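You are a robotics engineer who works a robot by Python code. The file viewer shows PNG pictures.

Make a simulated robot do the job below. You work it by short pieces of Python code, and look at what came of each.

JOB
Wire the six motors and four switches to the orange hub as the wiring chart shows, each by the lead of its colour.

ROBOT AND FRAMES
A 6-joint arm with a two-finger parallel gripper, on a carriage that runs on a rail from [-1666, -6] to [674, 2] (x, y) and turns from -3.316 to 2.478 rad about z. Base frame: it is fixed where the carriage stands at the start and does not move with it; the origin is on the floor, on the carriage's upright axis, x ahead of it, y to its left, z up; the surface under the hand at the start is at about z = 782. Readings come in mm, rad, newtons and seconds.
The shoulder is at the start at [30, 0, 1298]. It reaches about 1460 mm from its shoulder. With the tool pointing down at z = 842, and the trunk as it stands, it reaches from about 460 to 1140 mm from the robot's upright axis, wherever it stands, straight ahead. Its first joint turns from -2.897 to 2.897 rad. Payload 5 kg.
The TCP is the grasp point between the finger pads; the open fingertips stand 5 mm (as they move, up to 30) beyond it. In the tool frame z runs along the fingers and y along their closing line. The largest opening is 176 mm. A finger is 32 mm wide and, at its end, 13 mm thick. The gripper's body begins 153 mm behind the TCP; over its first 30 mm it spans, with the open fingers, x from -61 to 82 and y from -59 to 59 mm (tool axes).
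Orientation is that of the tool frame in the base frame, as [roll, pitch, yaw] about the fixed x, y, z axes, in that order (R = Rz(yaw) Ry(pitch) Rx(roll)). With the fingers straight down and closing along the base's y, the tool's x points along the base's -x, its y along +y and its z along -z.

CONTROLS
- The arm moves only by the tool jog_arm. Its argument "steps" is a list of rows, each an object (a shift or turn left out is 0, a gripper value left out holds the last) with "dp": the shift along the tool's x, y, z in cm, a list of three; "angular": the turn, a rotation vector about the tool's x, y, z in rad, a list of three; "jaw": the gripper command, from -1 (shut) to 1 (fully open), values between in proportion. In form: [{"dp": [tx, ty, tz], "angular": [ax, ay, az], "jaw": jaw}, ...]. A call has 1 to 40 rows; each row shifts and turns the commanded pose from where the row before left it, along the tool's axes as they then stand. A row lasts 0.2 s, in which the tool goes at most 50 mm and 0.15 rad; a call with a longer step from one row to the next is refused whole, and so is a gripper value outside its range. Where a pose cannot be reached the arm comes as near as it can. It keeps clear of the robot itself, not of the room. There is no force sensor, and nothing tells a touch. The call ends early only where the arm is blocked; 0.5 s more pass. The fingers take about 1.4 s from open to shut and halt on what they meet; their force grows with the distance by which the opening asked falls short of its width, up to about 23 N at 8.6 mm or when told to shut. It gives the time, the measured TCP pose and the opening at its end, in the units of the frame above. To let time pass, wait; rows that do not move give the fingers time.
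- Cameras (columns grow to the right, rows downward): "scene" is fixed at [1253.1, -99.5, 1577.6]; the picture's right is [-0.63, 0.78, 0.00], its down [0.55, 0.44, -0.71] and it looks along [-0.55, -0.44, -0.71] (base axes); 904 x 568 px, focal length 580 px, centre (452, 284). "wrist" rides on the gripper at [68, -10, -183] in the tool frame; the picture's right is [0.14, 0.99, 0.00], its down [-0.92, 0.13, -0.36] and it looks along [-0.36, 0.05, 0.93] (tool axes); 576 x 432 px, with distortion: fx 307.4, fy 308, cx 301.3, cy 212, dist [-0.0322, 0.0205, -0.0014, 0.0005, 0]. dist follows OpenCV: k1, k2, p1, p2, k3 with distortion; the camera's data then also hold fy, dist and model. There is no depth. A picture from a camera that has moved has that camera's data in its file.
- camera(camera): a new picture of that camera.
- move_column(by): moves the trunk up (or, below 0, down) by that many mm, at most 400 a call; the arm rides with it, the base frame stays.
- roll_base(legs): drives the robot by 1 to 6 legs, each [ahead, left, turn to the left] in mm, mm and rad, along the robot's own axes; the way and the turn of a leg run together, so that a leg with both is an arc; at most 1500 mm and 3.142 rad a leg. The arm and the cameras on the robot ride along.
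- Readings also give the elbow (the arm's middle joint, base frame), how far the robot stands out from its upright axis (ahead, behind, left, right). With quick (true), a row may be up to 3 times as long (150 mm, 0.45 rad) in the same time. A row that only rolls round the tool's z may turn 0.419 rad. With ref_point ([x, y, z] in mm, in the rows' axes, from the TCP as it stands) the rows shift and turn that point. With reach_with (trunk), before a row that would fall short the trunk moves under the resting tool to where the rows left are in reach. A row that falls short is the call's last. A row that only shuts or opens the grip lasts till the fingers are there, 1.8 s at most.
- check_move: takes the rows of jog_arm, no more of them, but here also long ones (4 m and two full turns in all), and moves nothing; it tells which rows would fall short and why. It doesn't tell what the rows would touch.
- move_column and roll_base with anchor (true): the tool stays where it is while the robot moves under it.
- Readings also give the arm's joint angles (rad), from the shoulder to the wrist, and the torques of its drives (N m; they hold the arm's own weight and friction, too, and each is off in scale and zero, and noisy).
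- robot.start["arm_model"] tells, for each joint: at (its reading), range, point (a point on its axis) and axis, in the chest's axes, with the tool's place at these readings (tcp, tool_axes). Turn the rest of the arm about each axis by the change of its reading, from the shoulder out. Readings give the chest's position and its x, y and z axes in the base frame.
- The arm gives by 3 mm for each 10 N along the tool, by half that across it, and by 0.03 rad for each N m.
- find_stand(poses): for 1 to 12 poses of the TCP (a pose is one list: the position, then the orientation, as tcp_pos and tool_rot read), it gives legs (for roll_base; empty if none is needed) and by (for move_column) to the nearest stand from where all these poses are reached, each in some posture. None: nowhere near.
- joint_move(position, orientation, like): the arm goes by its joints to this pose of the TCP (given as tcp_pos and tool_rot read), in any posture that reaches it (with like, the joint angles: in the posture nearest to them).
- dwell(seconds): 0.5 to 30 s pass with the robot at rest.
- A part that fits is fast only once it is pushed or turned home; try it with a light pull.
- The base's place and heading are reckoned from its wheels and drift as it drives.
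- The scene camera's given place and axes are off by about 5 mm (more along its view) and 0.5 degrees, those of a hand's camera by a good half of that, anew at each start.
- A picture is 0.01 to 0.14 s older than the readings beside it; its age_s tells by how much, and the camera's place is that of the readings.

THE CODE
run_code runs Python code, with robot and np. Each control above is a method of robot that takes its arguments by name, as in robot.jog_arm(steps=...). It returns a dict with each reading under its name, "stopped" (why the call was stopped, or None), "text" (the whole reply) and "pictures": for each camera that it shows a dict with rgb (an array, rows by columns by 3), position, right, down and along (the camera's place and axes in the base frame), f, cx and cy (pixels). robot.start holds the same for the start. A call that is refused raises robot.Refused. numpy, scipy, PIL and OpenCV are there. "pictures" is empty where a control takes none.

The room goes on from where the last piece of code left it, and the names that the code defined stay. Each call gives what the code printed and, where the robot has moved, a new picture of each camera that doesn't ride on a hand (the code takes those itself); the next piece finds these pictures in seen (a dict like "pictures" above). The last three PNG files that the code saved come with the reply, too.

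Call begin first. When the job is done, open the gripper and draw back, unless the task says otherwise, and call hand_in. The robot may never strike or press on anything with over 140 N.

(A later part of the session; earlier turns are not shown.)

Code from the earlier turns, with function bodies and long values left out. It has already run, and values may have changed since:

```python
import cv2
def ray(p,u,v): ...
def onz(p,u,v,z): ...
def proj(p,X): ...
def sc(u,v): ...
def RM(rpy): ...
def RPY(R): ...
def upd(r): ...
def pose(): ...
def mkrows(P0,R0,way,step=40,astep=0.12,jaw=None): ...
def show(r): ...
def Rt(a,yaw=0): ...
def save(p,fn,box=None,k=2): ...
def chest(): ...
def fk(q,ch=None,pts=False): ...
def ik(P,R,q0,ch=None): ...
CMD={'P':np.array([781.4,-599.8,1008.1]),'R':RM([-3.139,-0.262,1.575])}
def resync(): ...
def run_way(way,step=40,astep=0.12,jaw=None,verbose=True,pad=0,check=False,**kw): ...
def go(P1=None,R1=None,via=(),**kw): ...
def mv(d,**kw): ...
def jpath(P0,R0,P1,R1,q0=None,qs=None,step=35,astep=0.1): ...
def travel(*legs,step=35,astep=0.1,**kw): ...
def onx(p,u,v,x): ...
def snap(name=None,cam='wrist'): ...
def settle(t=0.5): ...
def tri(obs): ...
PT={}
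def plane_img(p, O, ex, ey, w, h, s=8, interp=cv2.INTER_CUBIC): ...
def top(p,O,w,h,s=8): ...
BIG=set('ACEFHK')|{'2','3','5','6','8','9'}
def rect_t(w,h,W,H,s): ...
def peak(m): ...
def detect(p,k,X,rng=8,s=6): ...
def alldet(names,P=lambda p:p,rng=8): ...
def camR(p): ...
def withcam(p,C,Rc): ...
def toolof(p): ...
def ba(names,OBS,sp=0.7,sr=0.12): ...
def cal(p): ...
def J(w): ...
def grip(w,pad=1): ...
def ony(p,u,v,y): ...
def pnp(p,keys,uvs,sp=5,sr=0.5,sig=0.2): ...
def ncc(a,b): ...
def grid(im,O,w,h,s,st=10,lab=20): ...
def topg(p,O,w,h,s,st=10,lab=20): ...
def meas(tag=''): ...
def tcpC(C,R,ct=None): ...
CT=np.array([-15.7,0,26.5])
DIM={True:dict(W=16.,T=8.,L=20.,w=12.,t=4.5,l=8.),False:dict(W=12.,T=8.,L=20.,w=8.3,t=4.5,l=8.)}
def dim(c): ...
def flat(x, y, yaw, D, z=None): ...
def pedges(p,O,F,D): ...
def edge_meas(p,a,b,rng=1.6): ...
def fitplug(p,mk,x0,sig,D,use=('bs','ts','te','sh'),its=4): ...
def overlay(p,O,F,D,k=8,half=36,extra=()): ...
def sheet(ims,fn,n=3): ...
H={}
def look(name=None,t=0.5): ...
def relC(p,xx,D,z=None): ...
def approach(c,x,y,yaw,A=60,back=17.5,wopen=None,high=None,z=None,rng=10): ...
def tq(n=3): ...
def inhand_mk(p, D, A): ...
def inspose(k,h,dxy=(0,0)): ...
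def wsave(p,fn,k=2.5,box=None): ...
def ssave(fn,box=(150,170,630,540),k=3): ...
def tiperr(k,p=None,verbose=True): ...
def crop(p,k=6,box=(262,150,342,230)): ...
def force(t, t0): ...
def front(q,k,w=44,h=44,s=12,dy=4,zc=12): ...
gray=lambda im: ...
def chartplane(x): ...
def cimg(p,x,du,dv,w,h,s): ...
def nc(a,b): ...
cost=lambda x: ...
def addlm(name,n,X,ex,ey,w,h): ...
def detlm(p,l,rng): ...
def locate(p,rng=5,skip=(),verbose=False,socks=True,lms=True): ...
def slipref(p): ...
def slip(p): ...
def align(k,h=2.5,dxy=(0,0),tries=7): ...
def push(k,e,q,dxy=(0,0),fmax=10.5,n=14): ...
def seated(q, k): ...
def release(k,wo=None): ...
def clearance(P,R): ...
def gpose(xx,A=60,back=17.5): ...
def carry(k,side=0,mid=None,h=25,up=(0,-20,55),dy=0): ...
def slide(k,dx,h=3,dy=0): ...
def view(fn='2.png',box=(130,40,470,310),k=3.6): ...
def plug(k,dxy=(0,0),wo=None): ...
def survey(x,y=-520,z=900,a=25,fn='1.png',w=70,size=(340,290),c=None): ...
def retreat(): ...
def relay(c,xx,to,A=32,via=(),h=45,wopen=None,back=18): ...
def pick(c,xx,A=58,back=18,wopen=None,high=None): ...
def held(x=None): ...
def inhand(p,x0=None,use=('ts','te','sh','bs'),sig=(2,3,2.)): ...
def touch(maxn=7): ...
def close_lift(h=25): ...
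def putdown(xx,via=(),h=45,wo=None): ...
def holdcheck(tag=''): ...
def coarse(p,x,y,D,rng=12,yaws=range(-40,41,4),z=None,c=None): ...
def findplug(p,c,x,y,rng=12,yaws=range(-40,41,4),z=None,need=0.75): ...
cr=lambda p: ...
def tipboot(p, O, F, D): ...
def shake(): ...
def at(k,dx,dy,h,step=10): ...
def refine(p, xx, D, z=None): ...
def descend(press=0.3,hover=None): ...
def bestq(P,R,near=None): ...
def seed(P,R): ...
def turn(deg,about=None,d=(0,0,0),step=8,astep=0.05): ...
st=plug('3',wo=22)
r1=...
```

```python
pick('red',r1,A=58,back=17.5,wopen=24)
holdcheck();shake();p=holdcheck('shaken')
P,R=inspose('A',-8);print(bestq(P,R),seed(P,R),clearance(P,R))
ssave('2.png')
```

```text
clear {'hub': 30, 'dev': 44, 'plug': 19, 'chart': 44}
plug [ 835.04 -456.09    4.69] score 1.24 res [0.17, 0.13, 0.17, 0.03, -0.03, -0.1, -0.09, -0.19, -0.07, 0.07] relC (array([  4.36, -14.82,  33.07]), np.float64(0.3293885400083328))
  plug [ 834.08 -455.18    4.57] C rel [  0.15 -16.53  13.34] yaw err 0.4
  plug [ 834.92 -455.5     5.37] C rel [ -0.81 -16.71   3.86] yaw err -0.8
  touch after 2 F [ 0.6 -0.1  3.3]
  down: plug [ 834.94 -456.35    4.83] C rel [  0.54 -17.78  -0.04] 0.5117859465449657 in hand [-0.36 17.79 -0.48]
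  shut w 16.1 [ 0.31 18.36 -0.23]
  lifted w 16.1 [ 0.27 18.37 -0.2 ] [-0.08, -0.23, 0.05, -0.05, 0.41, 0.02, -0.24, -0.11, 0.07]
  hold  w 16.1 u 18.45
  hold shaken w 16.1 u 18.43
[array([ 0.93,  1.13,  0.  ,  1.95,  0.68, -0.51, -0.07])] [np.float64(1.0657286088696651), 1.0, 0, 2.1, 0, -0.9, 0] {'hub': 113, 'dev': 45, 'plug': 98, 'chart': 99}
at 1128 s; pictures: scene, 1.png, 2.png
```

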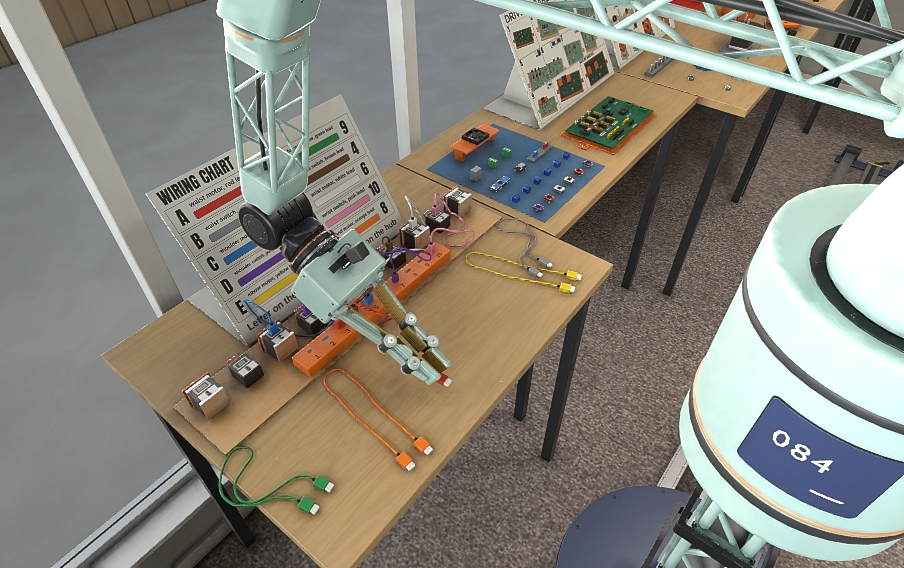

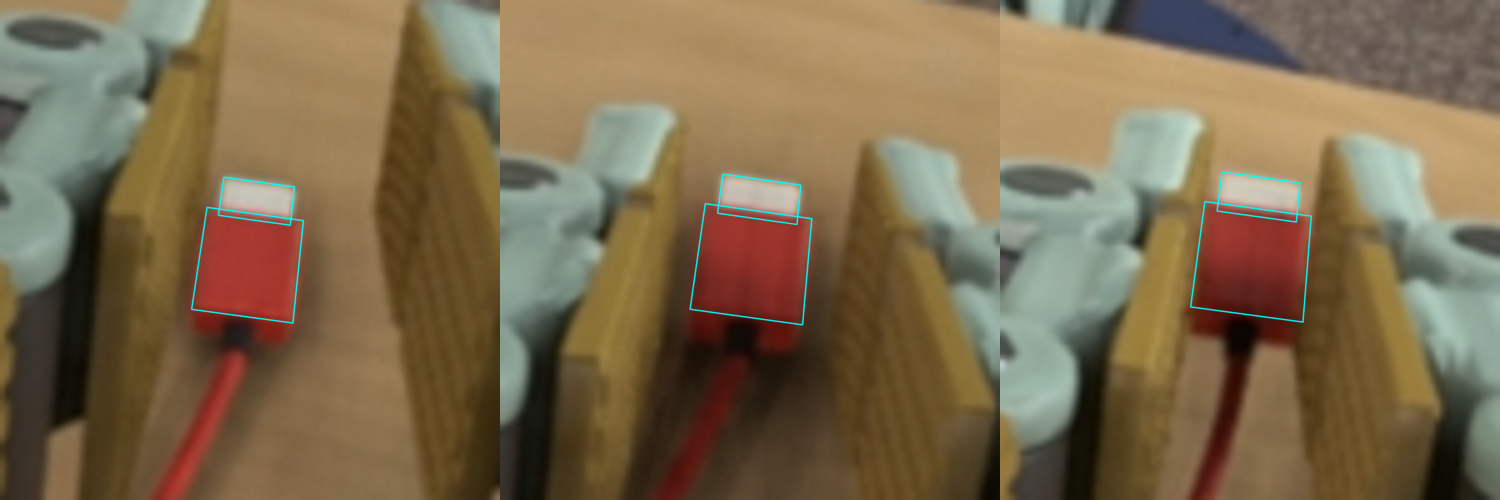

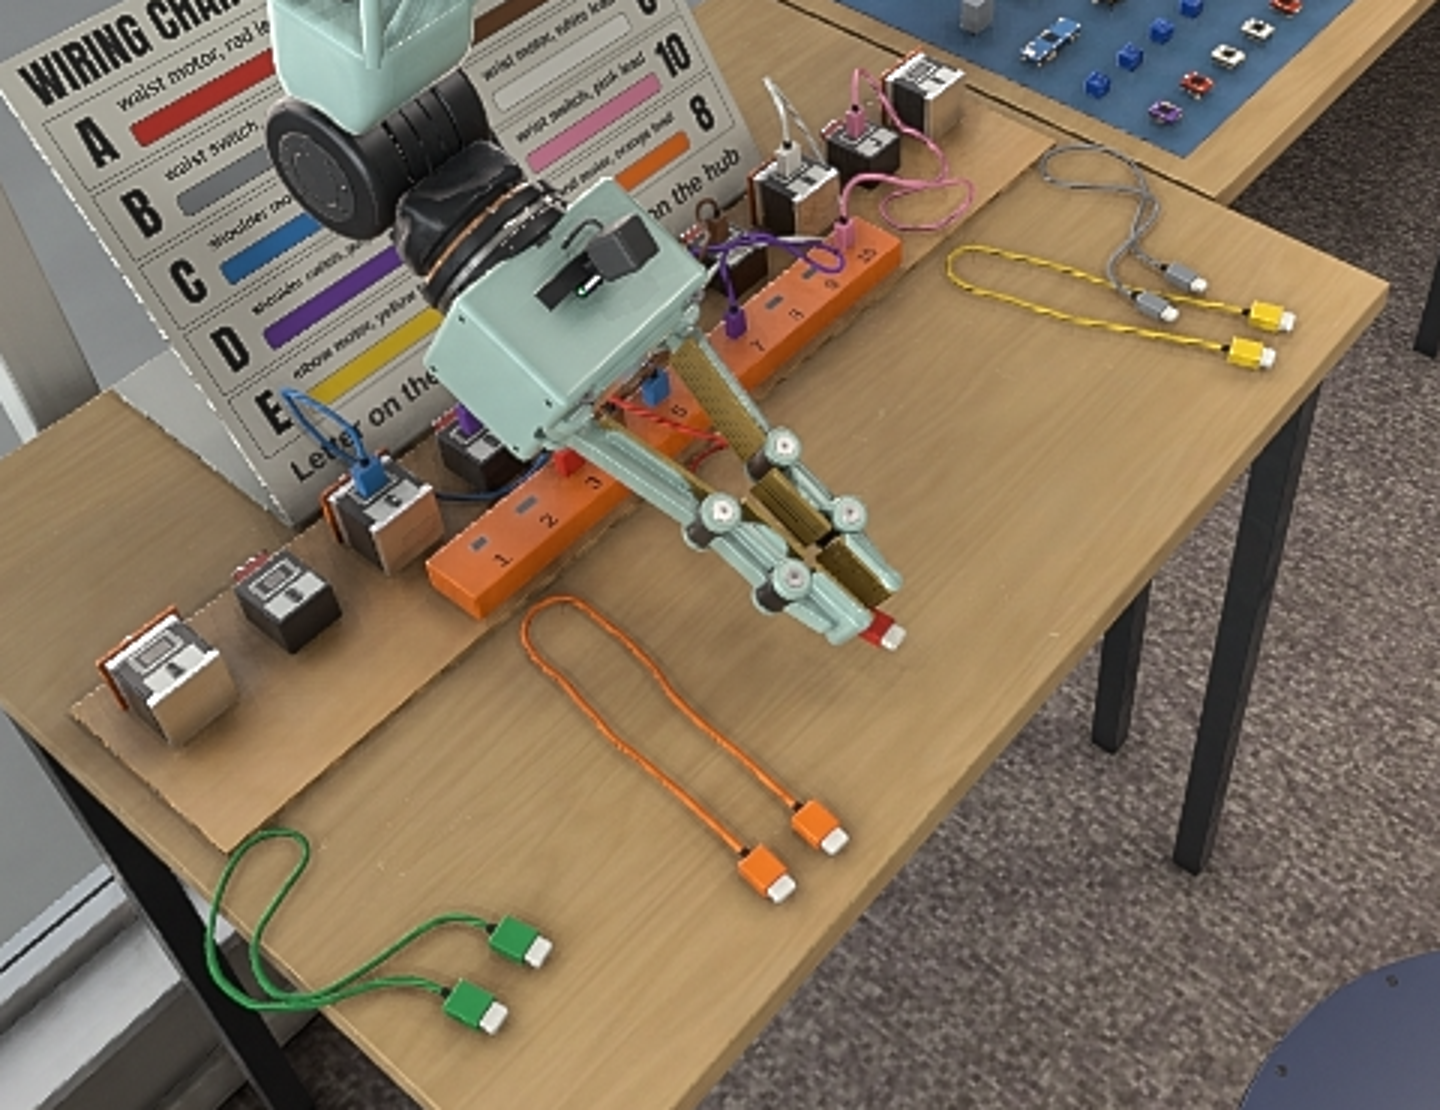

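```python
mv([0,0,35],step=15,verbose=False)
travel(([930,-520,900],Rt(28)),([1040,-590,915],Rt(0)),step=22,astep=0.08,verbose=False)
ssave('3.png');holdcheck()
P,R=inspose('A',25,(0,0))
travel((P+[0,40,25],R),step=22,astep=0.08,verbose=False);go(P,R,step=12,verbose=False)
holdcheck();tiperr('A');view('1.png');ssave('2.png')
```

```text
hold  w 16.1 u 18.42
  hold  w 16.1 u 18.45
  tip-socket [ 2.76  2.04 27.56] rot [ 0.09 -0.38  0.23] n 14 rms 0.12 tq [-6.59, -45.99, 1.72, -3.85, 0.1, -1.0, 0.09]
at 1138 s; pictures: scene, 3.png, 1.png, 2.png
```

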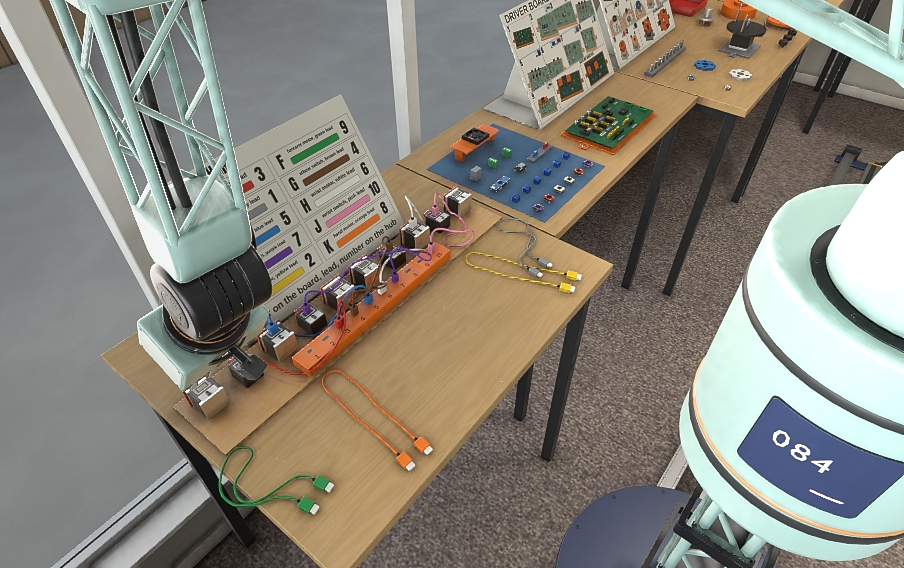

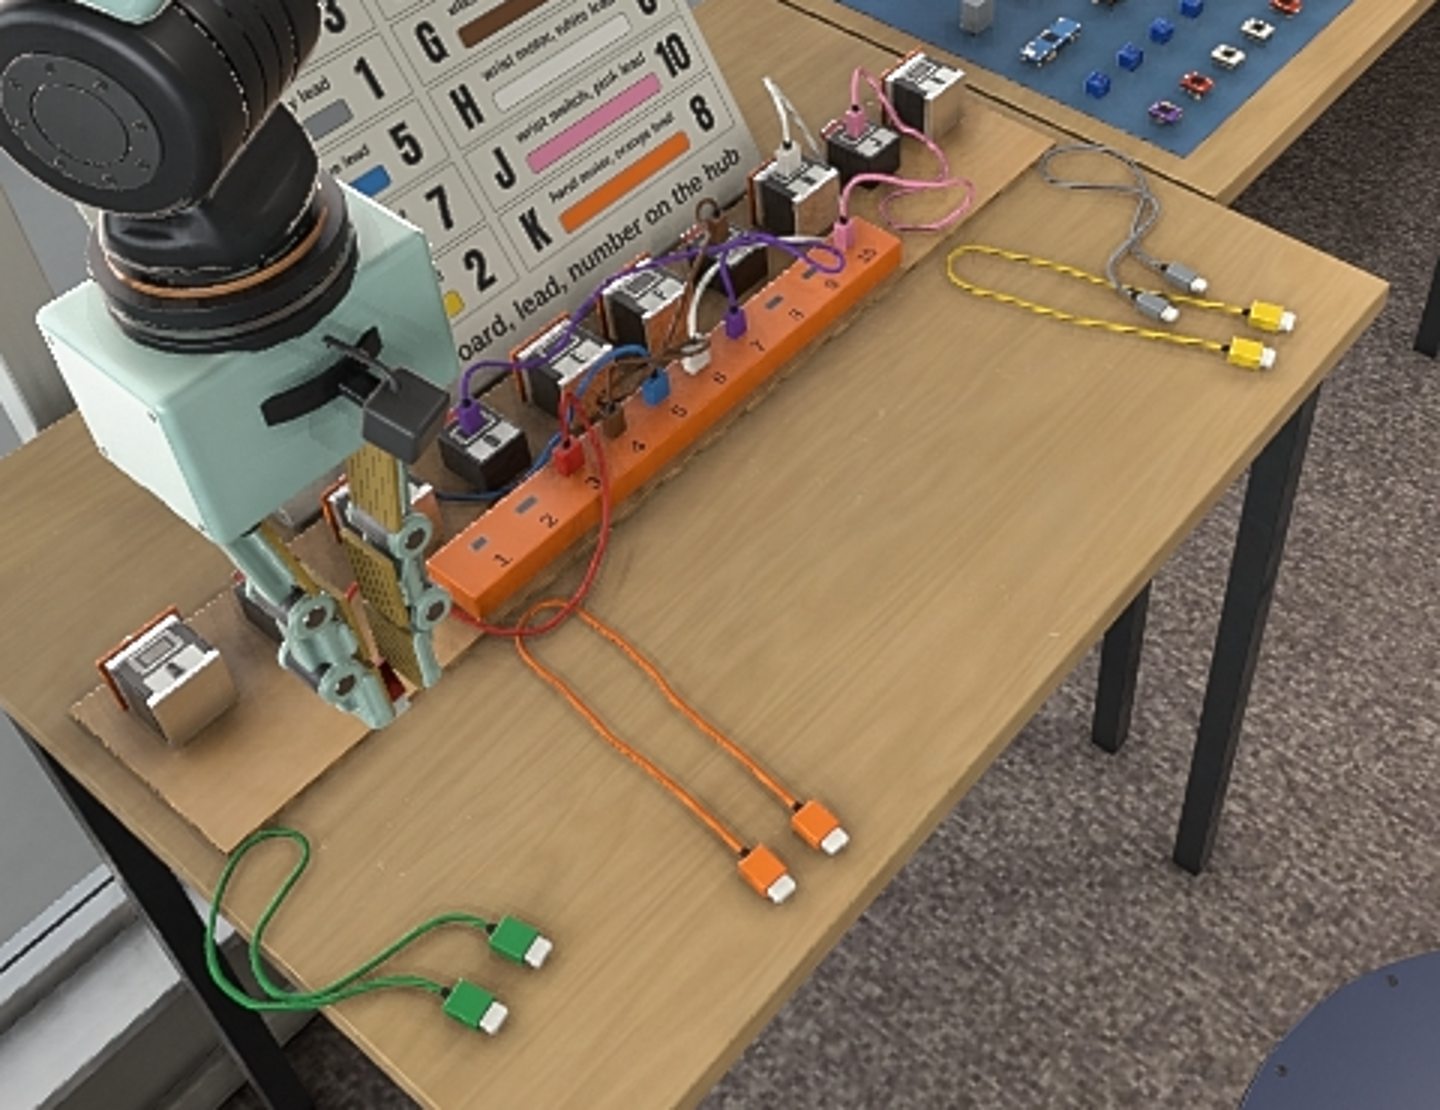

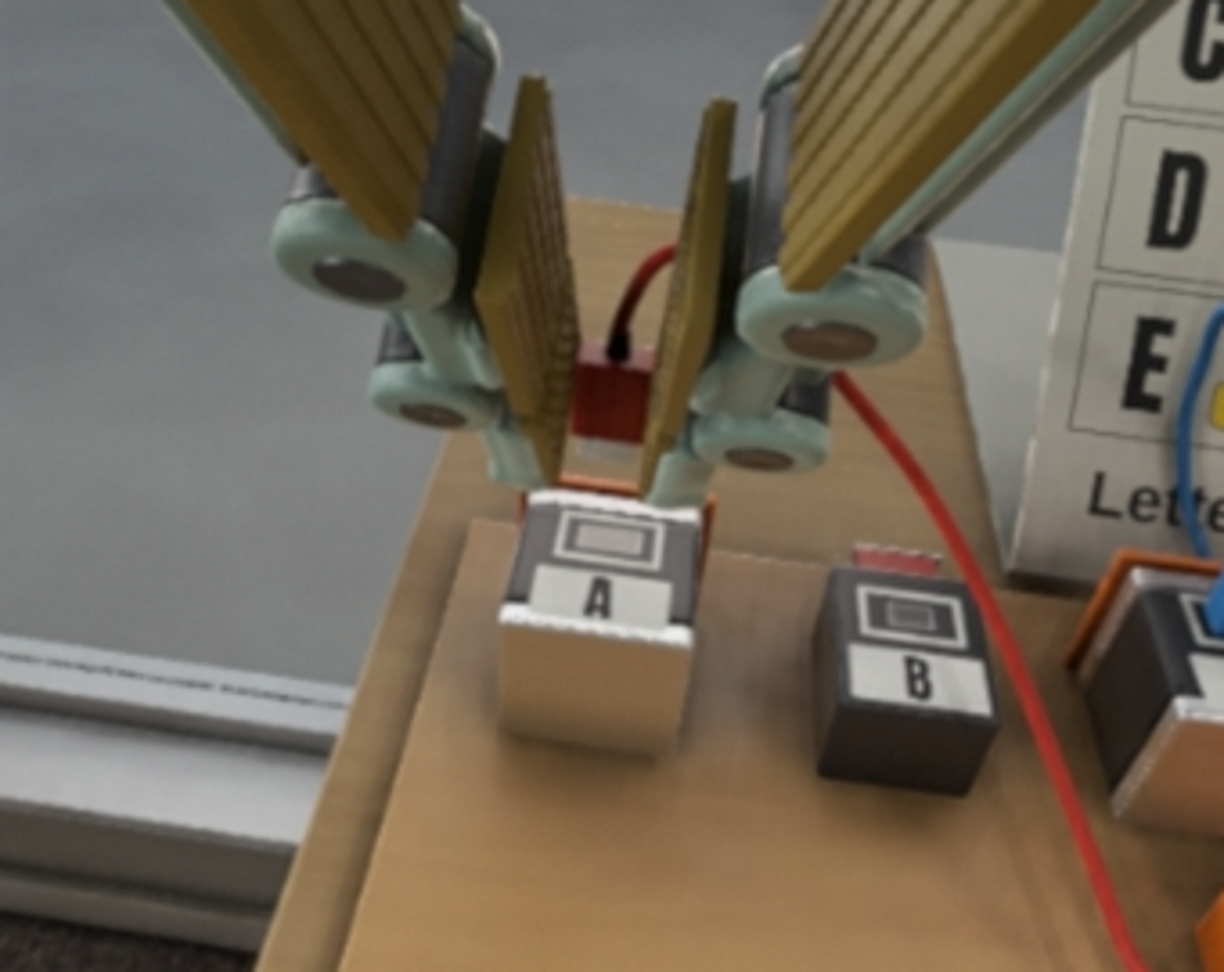

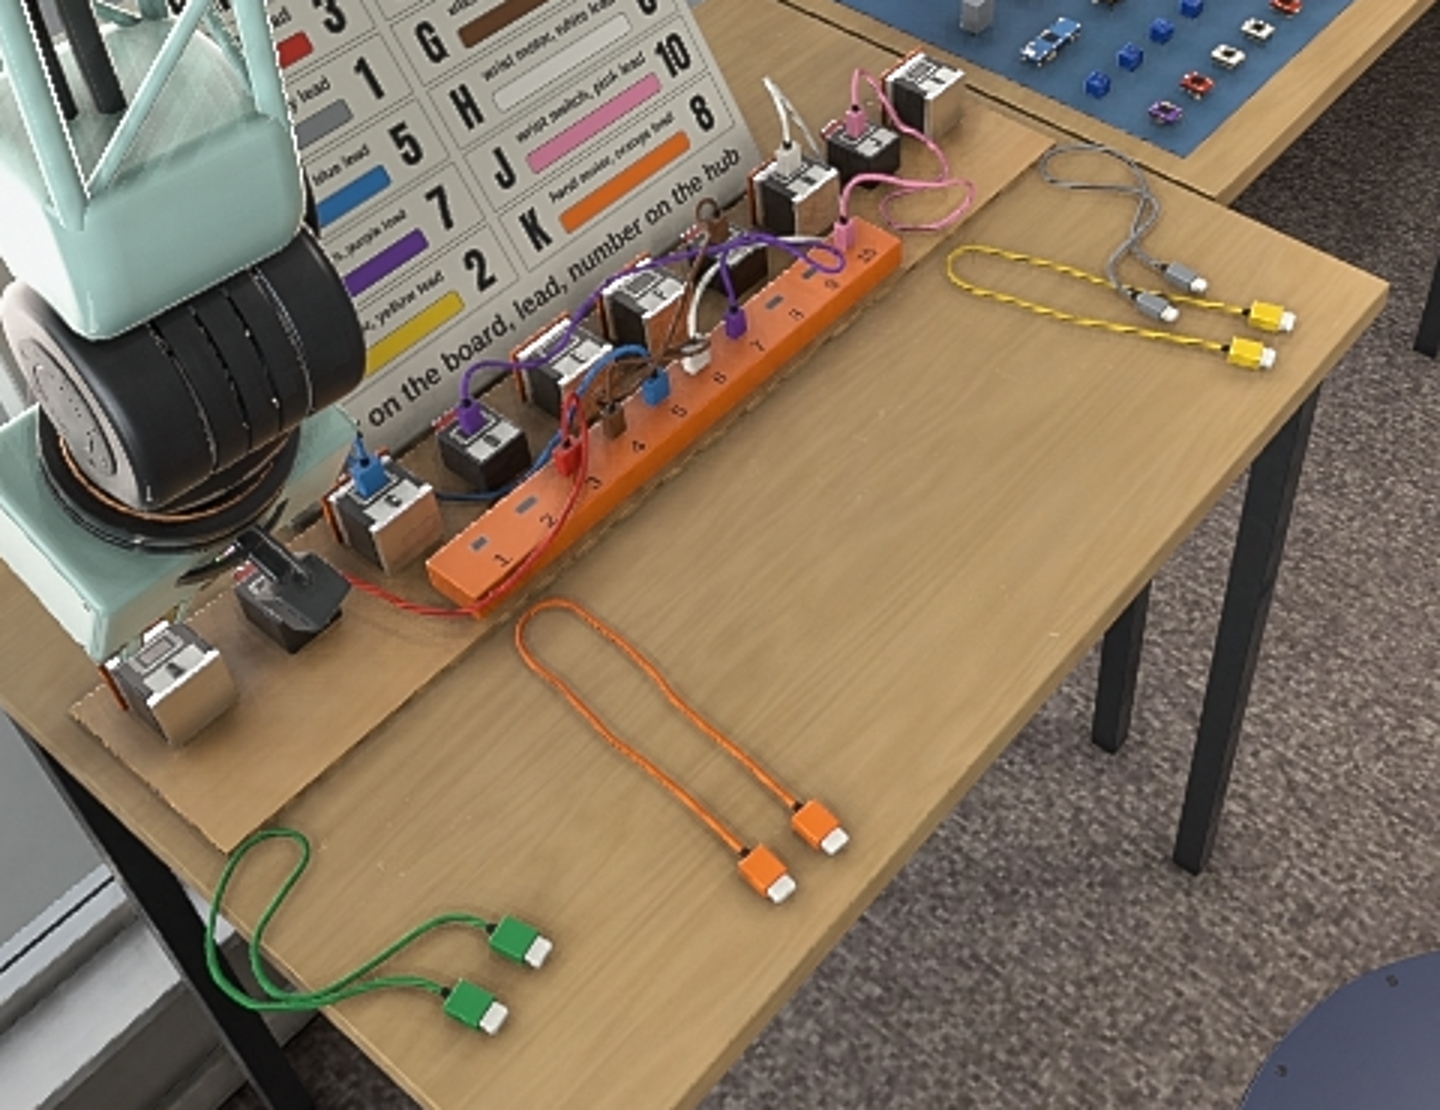

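```python
at('A',-2,-1.5,6);st=plug('A');print(st)
if st=='home':
    retreat();view('2.png');ssave('3.png')
```

```text
aligned after 1 [ 0.11 -0.09  3.18] rot [ 0.45 -0.06 -0.29] n 12 rms 0.06
  cmd 1.7 tip [0.06 0.07 2.31] slip 0.0 (1.00) depth 2.3 F [-1.9  1.   1.2] n 12
  cmd 0.2 tip [0.06 0.09 0.63] slip 0.0 (1.00) depth 0.7 F [ 0.6 -0.8 -0.8] n 12
  cmd -1.3 tip [ 0.38  0.09 -0.41] slip 0.0 (1.00) depth -0.4 F [-1.3  1.1  3.1] n 12
  cmd -2.8 tip [ 0.16 -0.08 -1.5 ] slip 0.0 (1.00) depth -1.5 F [0.5 2.  3.7] n 12
  cmd -4.3 tip [ 0.06 -0.77 -2.43] slip 0.2 (0.99) depth -2.2 F [ 0.4 -0.4  5.1] n 10
  cmd -5.8 tip [-0.18 -1.06 -3.42] slip 0.4 (0.99) depth -3.0 F [-2.1 -1.7  1.9] n 11
  cmd -7.3 tip [-0.08 -0.82 -5.26] slip 0.5 (0.99) depth -4.7 F [ 1.2 -2.4  0.6] n 10
  cmd -8.8 tip [ 0.09 -0.76 -6.46] slip 0.6 (0.99) depth -5.9 F [-0.9  0.8  5.1] n 11
  cmd -10.3 tip [ 0.09 -0.9  -7.56] slip 0.8 (0.99) depth -6.8 F [ 0.4 -0.9  3.3] n 11
  cmd -11.8 tip [-0.16 -0.55 -8.11] slip 1.3 (0.99) depth -6.8 F [-3.7  2.2 10. ] n 10
  -> home
  released; seat [-1.11, 16, 1.47, 20]
  seat [-1.02, 26, 1.52, 18]
home
at 1165 s; pictures: scene, 1.png, 2.png, 3.png
```

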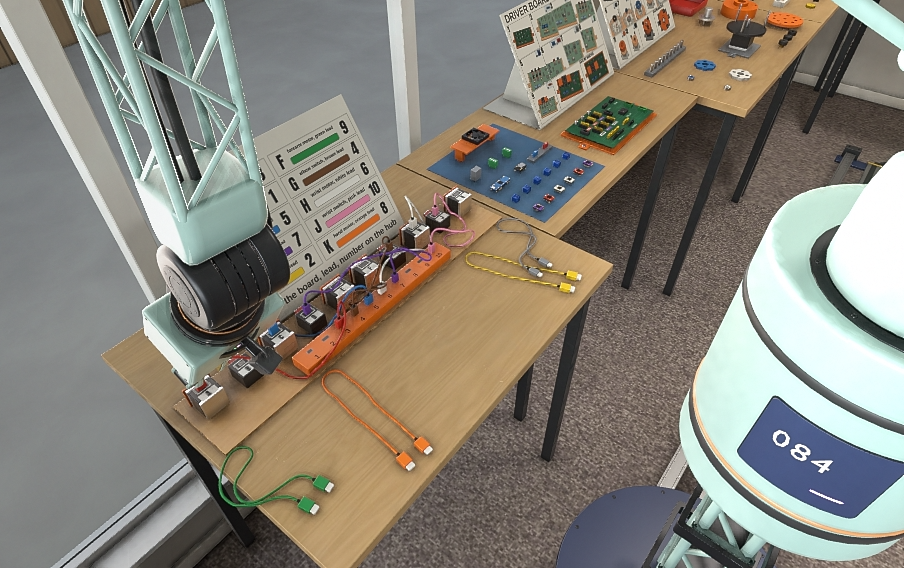

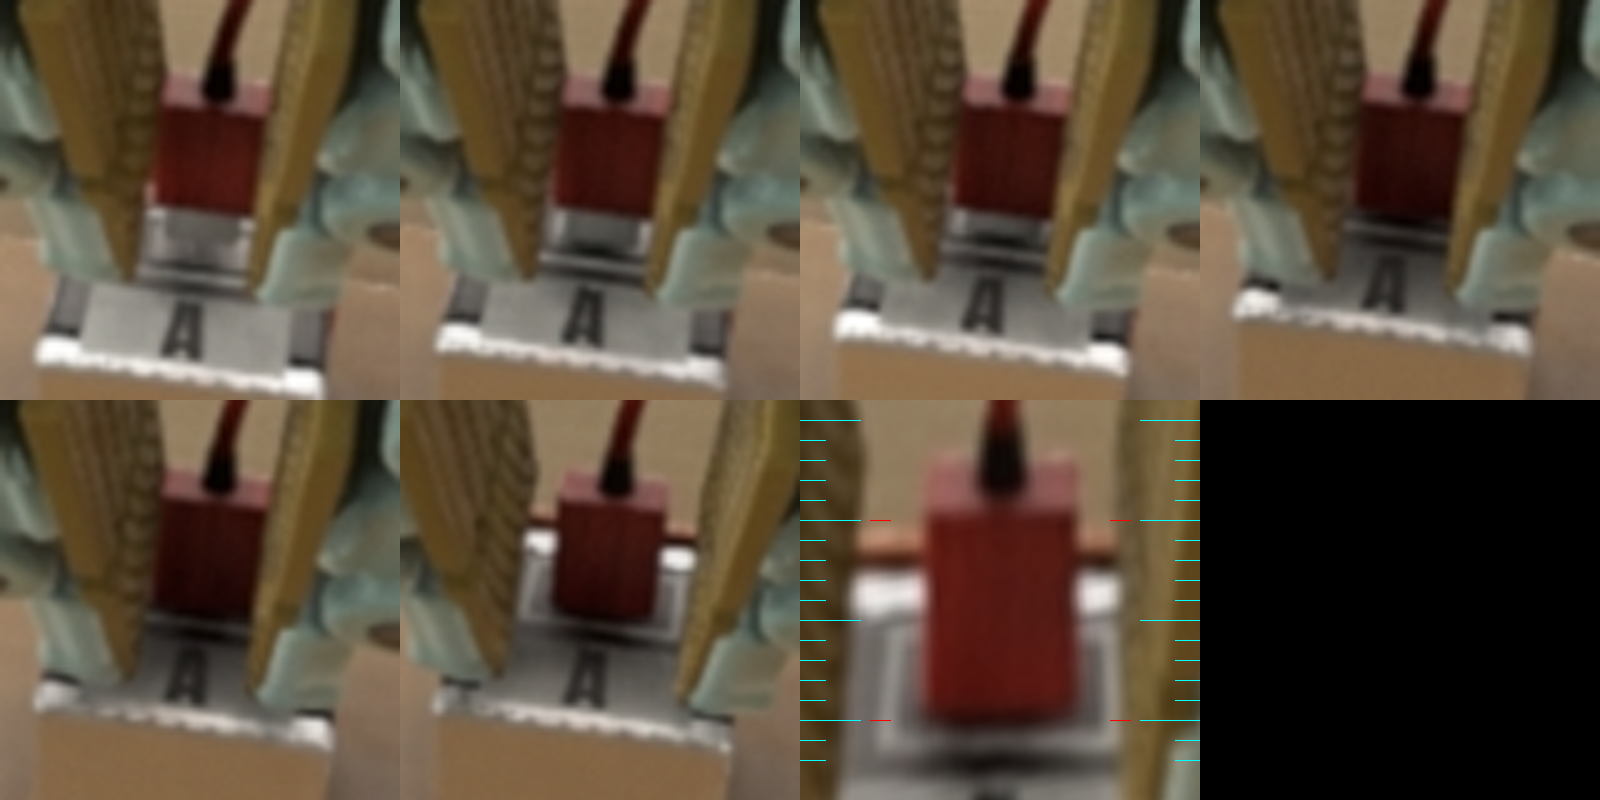

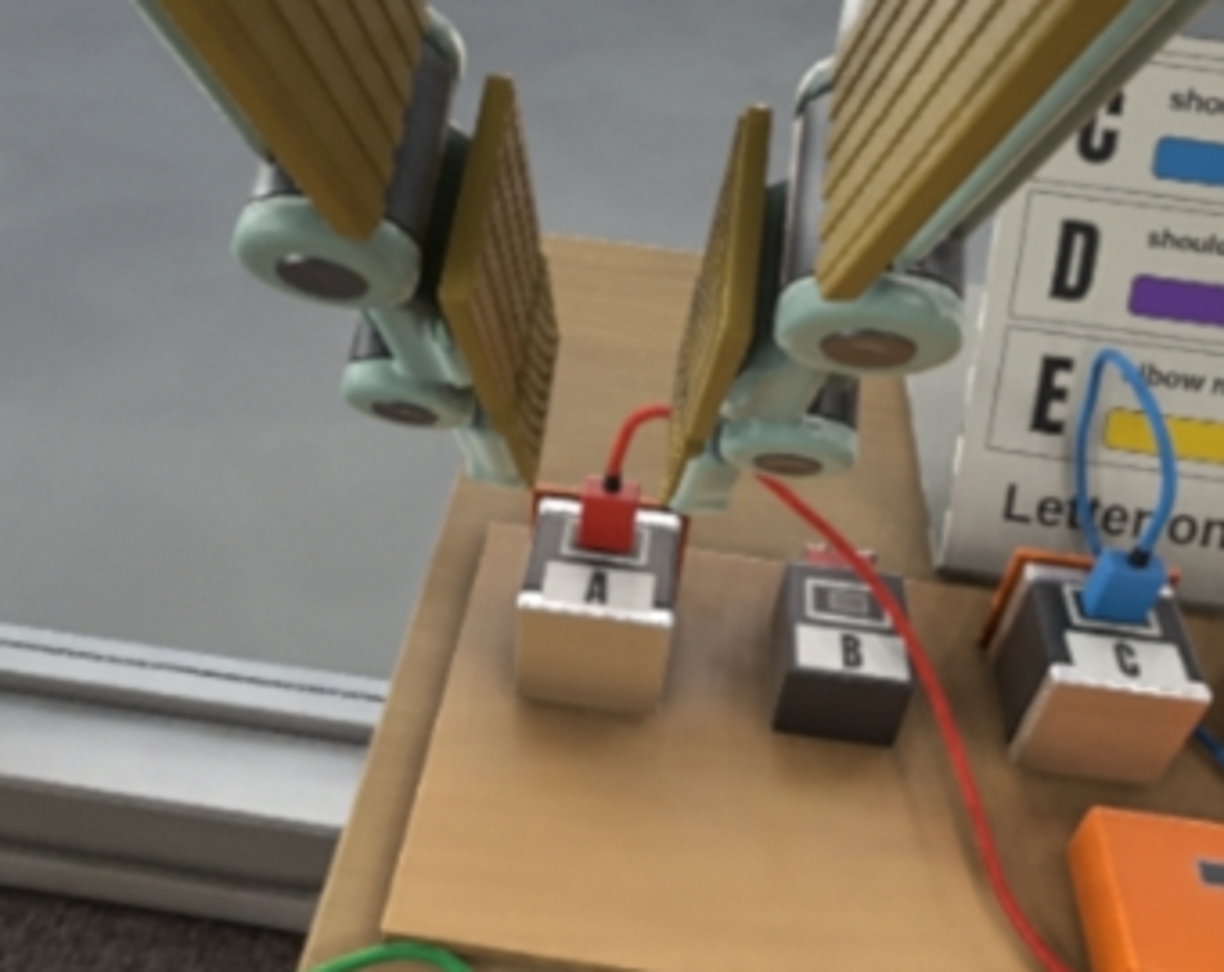

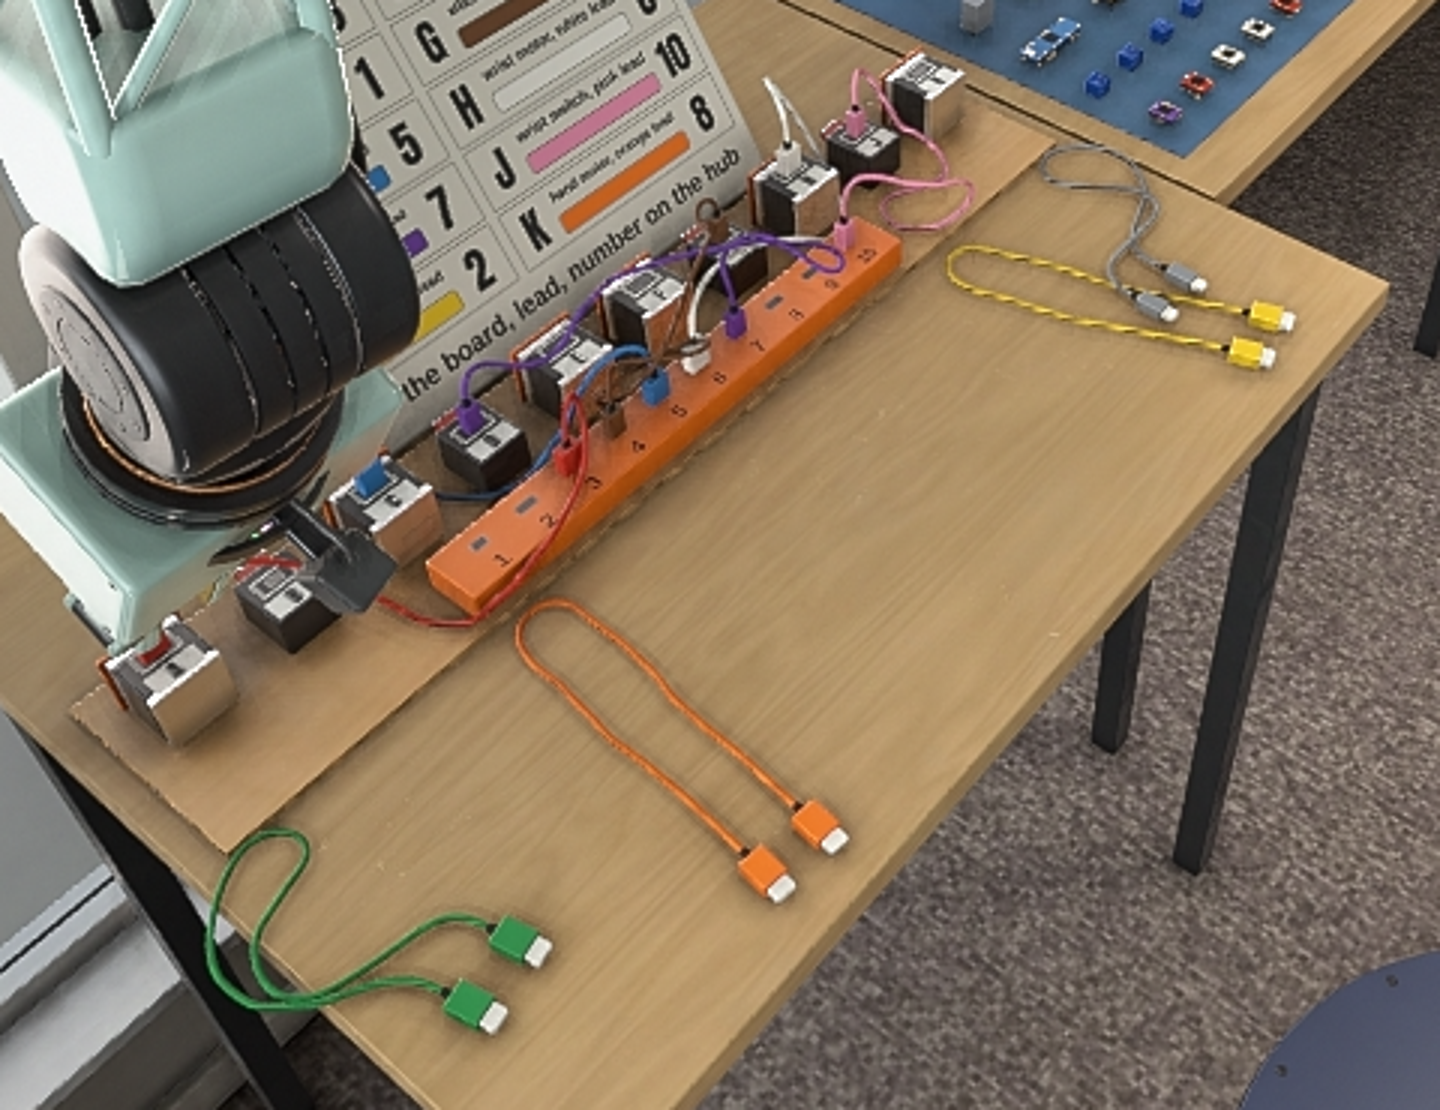

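```python
def lowview(x,a=-52,y=-690,z=905,w=176):
    travel(([x,y,z],Rt(a)),jaw=J(w),step=25,verbose=False)
    return locate((settle(),snap())[1])
mv([0,0,25],verbose=False)
print(bestq(np.array([1040,-700,900.]),Rt(-55)))
q=lowview(1040,-55,-700,900);print(q['n'],q['rms'],q['position'])
wsave(q,'2.png')
for k in 'AC': print(k,seated(q,k))
sheet([front(q,k,40,40,14) for k in 'AC'],'1.png',2)
```

```text
[array([ 0.87,  1.22,  0.  ,  2.17,  0.6 , -1.15,  0.17])]
15 0.06959299509981516 [1034.04 -512.03  953.45]
A [-0.39, 25, 0.79, 16]
C [-0.49, 33, 1.5, 15]
at 1169 s; pictures: scene, 2.png, 1.png
```

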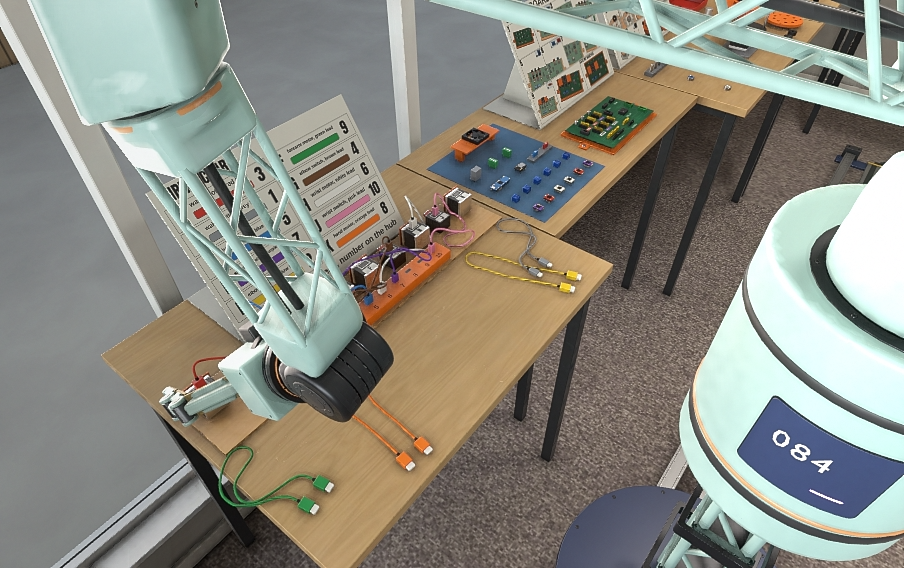

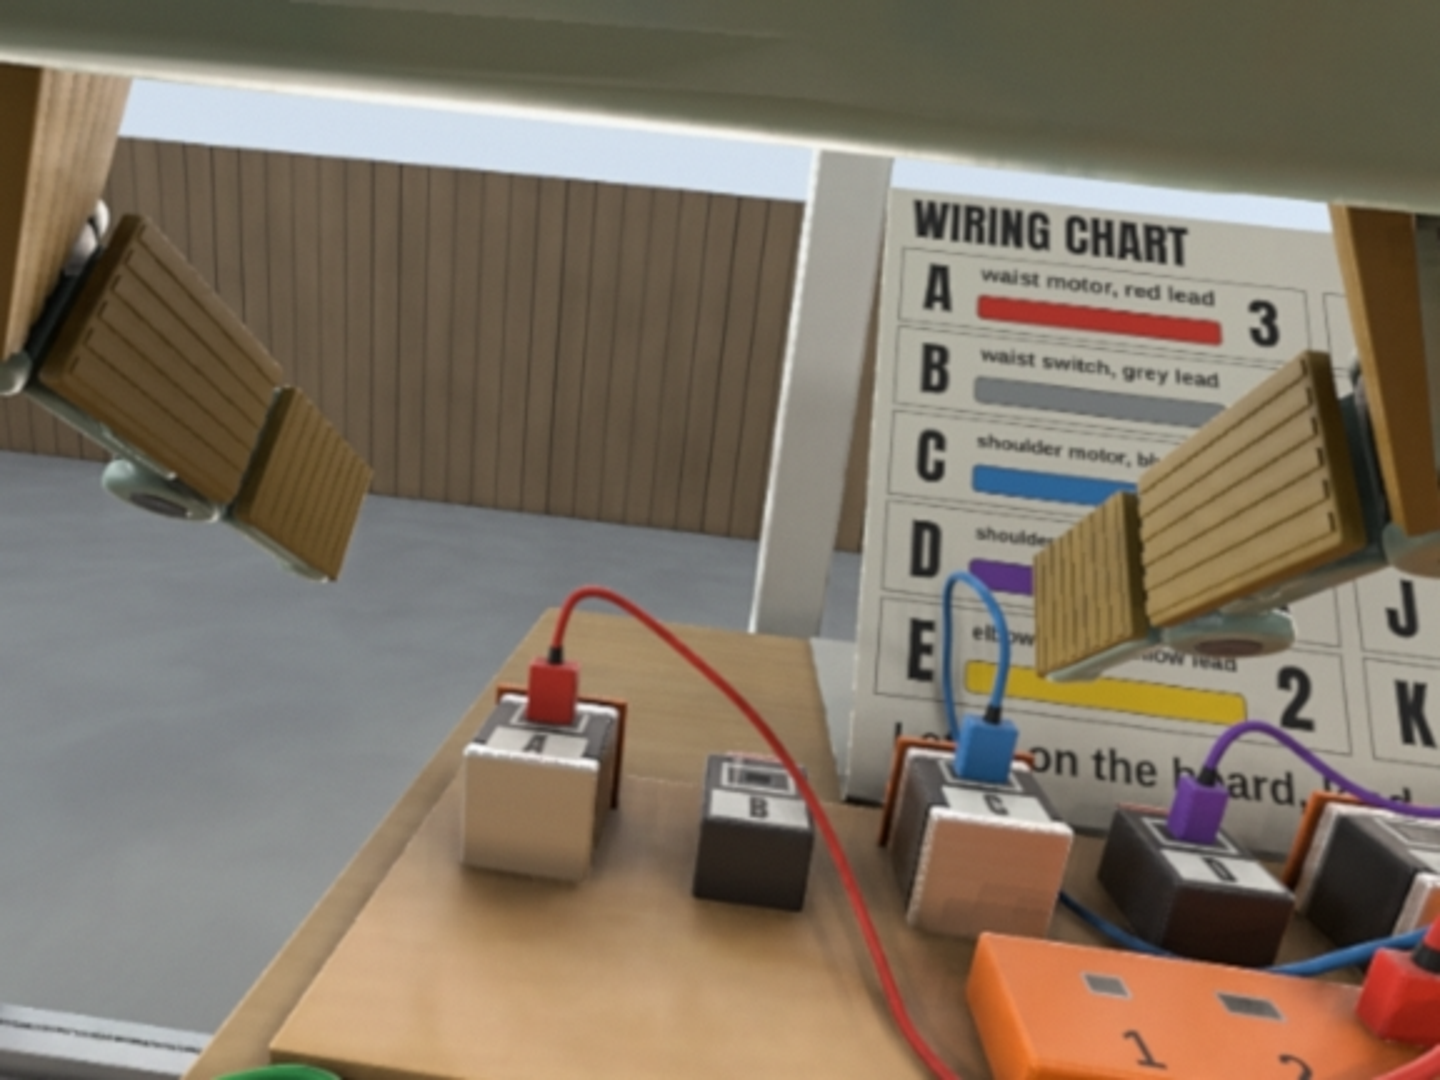

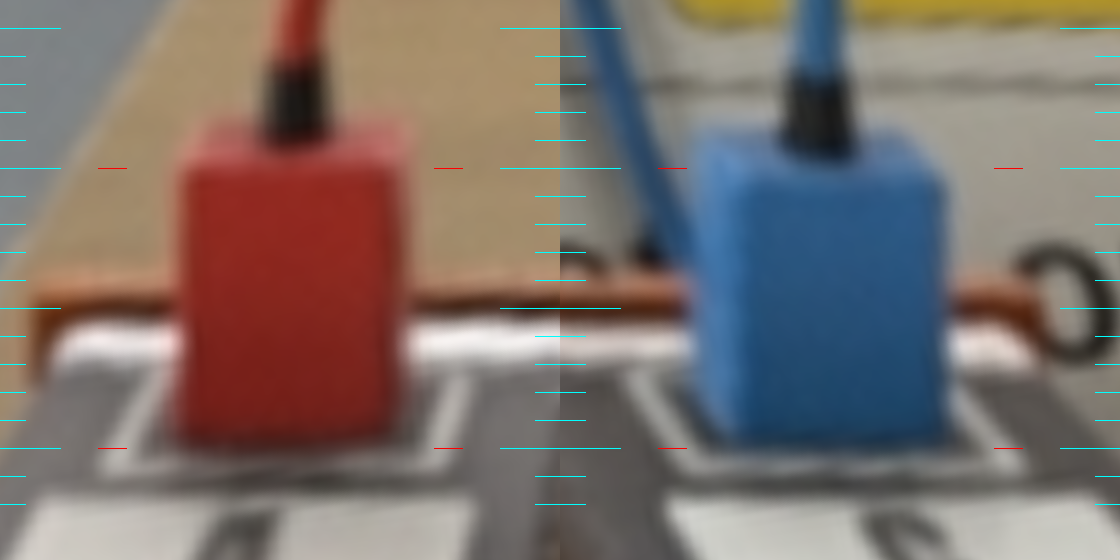

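```python
def repush(k,wo=None,proud=0.8,deep=4,u=18.3,n=7,come=True):
    D=DIM[k in BIG];R=Rt(-30);Ct=PT[k]+[0,-4-deep,u+proud];P=tcpC(Ct,R);wo=wo or D['W']+8
    if come:
        travel((P+[0,22,60],R),step=22,astep=0.08,jaw=J(wo),verbose=False);grip(wo,2)
    go(P+[0,16,16],R,step=10,verbose=False)
    for d in([0,8,8],[0,0,0],[0,0,0]):
        q=locate((settle(),snap())[1]);off=q['TP']-CMD['P'];go(P+d-off,R,step=5,verbose=False)
    q=locate((settle(),snap())[1]);print('  at',q['TP']+q['TR']@CT-Ct,'seat',seated(q,k));ims=[crop(q,5)]
    print('  w',grip(0,2));q=locate((settle(),snap())[1]);C0=q['TP']+q['TR']@CT;z0=CMD['P'][2];t0=tq(3);ims.append(crop(q,5))
    H.pop('ih',None)
    for i in range(n):
        mv([0,0,-1.5],verbose=False);q=locate((settle(),snap())[1]);d=q['TP']+q['TR']@CT-C0;F_=force(tq(2),t0);load=d[2]-(CMD['P'][2]-z0)
        print('  cmd %.1f moved'%(CMD['P'][2]-z0),d,'F',F_.round(1),'load %.1f'%load,'seat',seated(q,k))
        if load>6.6 or F_[2]>16: break
    ims.append(crop(q,5))
    mv([0,0,max(0,load-.7)],step=3,verbose=False);grip(wo,2);q=locate((settle(),snap())[1]);print('  released',seated(q,k));ims.append(crop(q,5))
    mv([0,14+deep,12],step=6,verbose=False);q=locate((settle(),snap())[1]);print('  seat',seated(q,k));ims.append(front(q,k,40,40,10));sheet(ims,'1.png',3)
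repush('A')
retreat();mv([0,0,25],verbose=False)
q=lowview(1040,-55,-700,900)
for k in 'AC': print(k,seated(q,k))
sheet([front(q,k,40,40,14) for k in 'AC'],'2.png',2)
```

```text
at [ 0.2   0.73 -0.47] seat [-1.31, 17, 1.61, 22]
  w 16.0
  cmd -1.5 moved [0.   0.06 0.  ] F [-0.8 -0.4  2.2] load 1.5 seat [-1.32, 16, 1.46, 22]
  cmd -3.0 moved [0.05 0.89 0.78] F [-3.7  2.6  8.7] load 3.8 seat [-1.12, 16, 1.72, 23]
  cmd -4.5 moved [ 0.24 -0.14 -0.71] F [-2.5  2.4  8.7] load 3.8 seat [-1.32, 15, 1.21, 23]
  cmd -6.0 moved [ 0.07  0.77 -0.16] F [-1.   1.5 10. ] load 5.8 seat [-1.16, 13, 2.03, 0]
  cmd -7.5 moved [ 0.04 -0.12 -1.3 ] F [-0.1  1.2  9.7] load 6.2 seat [-1.25, 13, 1.99, 0]
  cmd -9.0 moved [ 0.11 -0.71 -1.88] F [-0.4  0.9 11.7] load 7.1 seat [-1.36, 12, 1.99, 0]
  released [-1.26, 18, 1.53, 22]
  seat [-1.11, 31, 1.52, 18]
A [-0.36, 27, 0.72, 15]
C [-0.54, 32, 1.43, 14]
at 1200 s; pictures: scene, 1.png, 2.png
```

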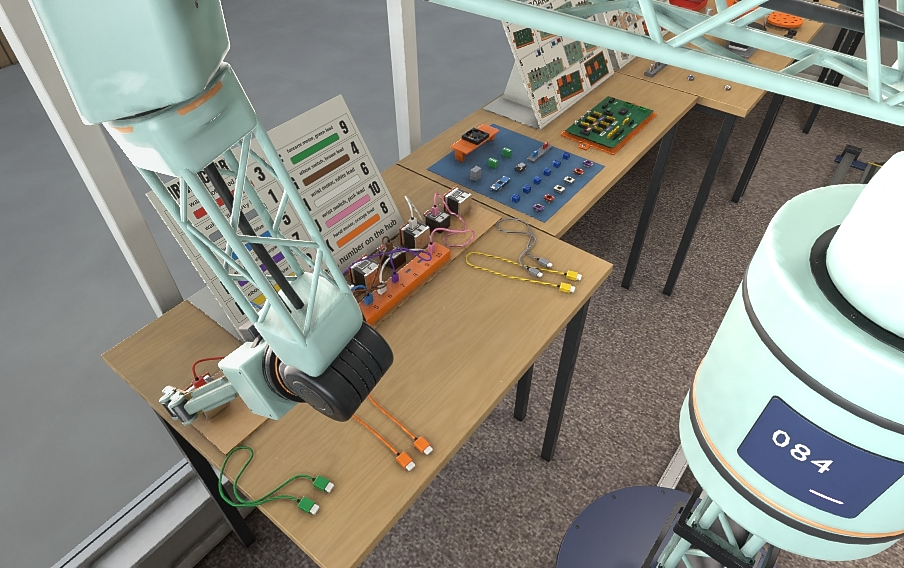

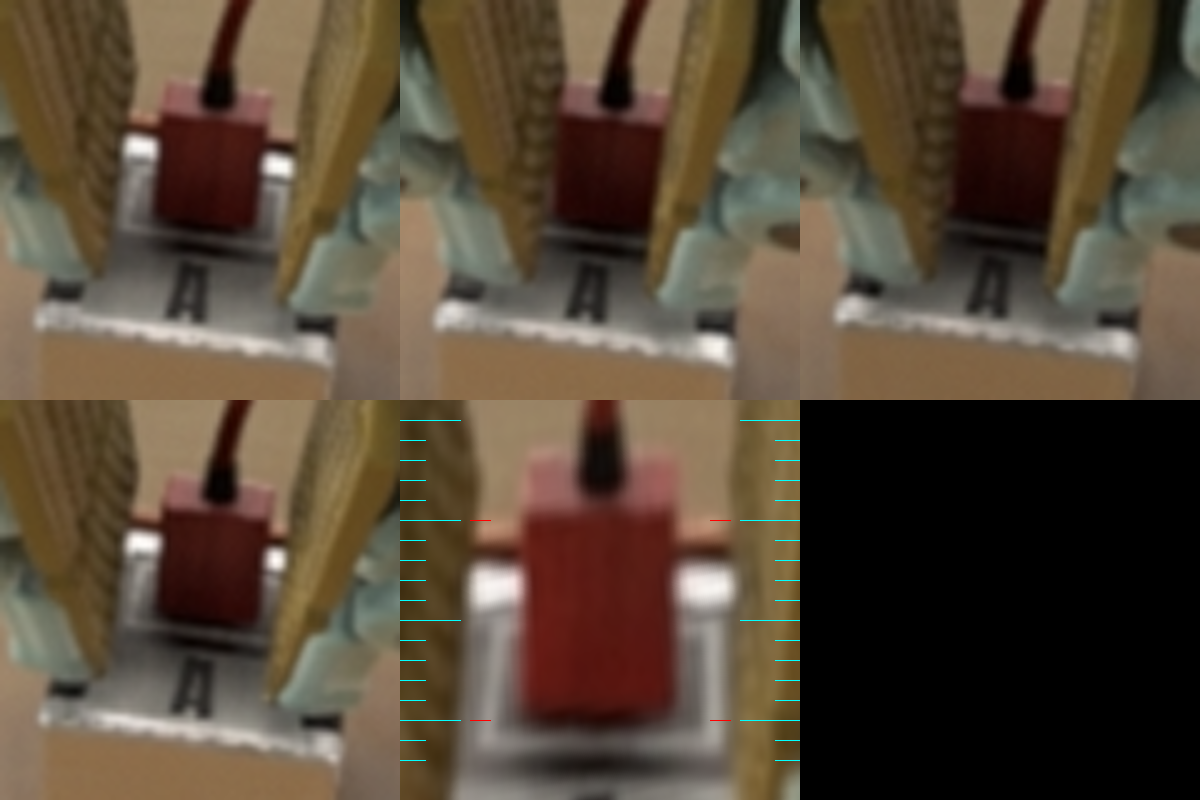

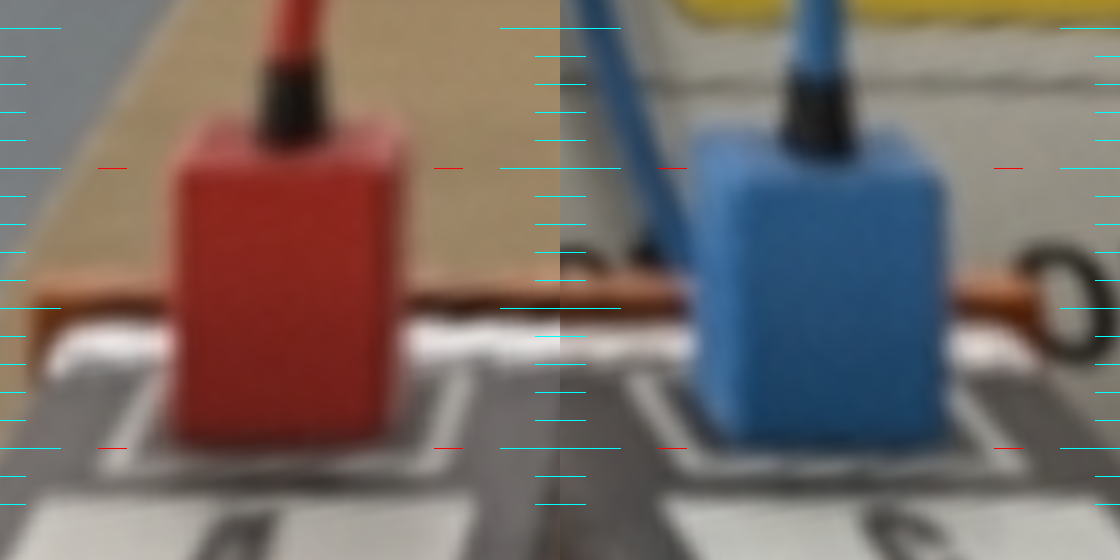

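```python
travel(([1060,-690,960],Rt(-10)),([1070,-770,935],Rt(12)),step=25,verbose=False)
q=locate((settle(),snap())[1]);print(q['n'],q['rms'],q['position'],q['ks']);wsave(q,'2.png')
def topk(q,k,z=20,w=40,s=14):
    im=top(q,PT[k]+[0,0,z],w,w,s).copy();D=DIM[k in BIG]
    cv2.rectangle(im,(int((w/2-D['W']/2)*s),int((w/2-4)*s)),(int((w/2+D['W']/2)*s),int((w/2+4)*s)),(0,255,255),1);return im
sheet([topk(q,k) for k in 'AC'],'1.png',2)
```

```text
15 0.08575179701795563 [1062.99 -743.92 1128.94] ['A', 'B', '1', '2', 'ch1_88', 'cb1_140', 'ch2_88', 'cb2_140', 'ch3_88', 'LA', 'LB', 'LC', 'LD', 'L1', 'L4']
at 1204 s; pictures: scene, 2.png, 1.png
```

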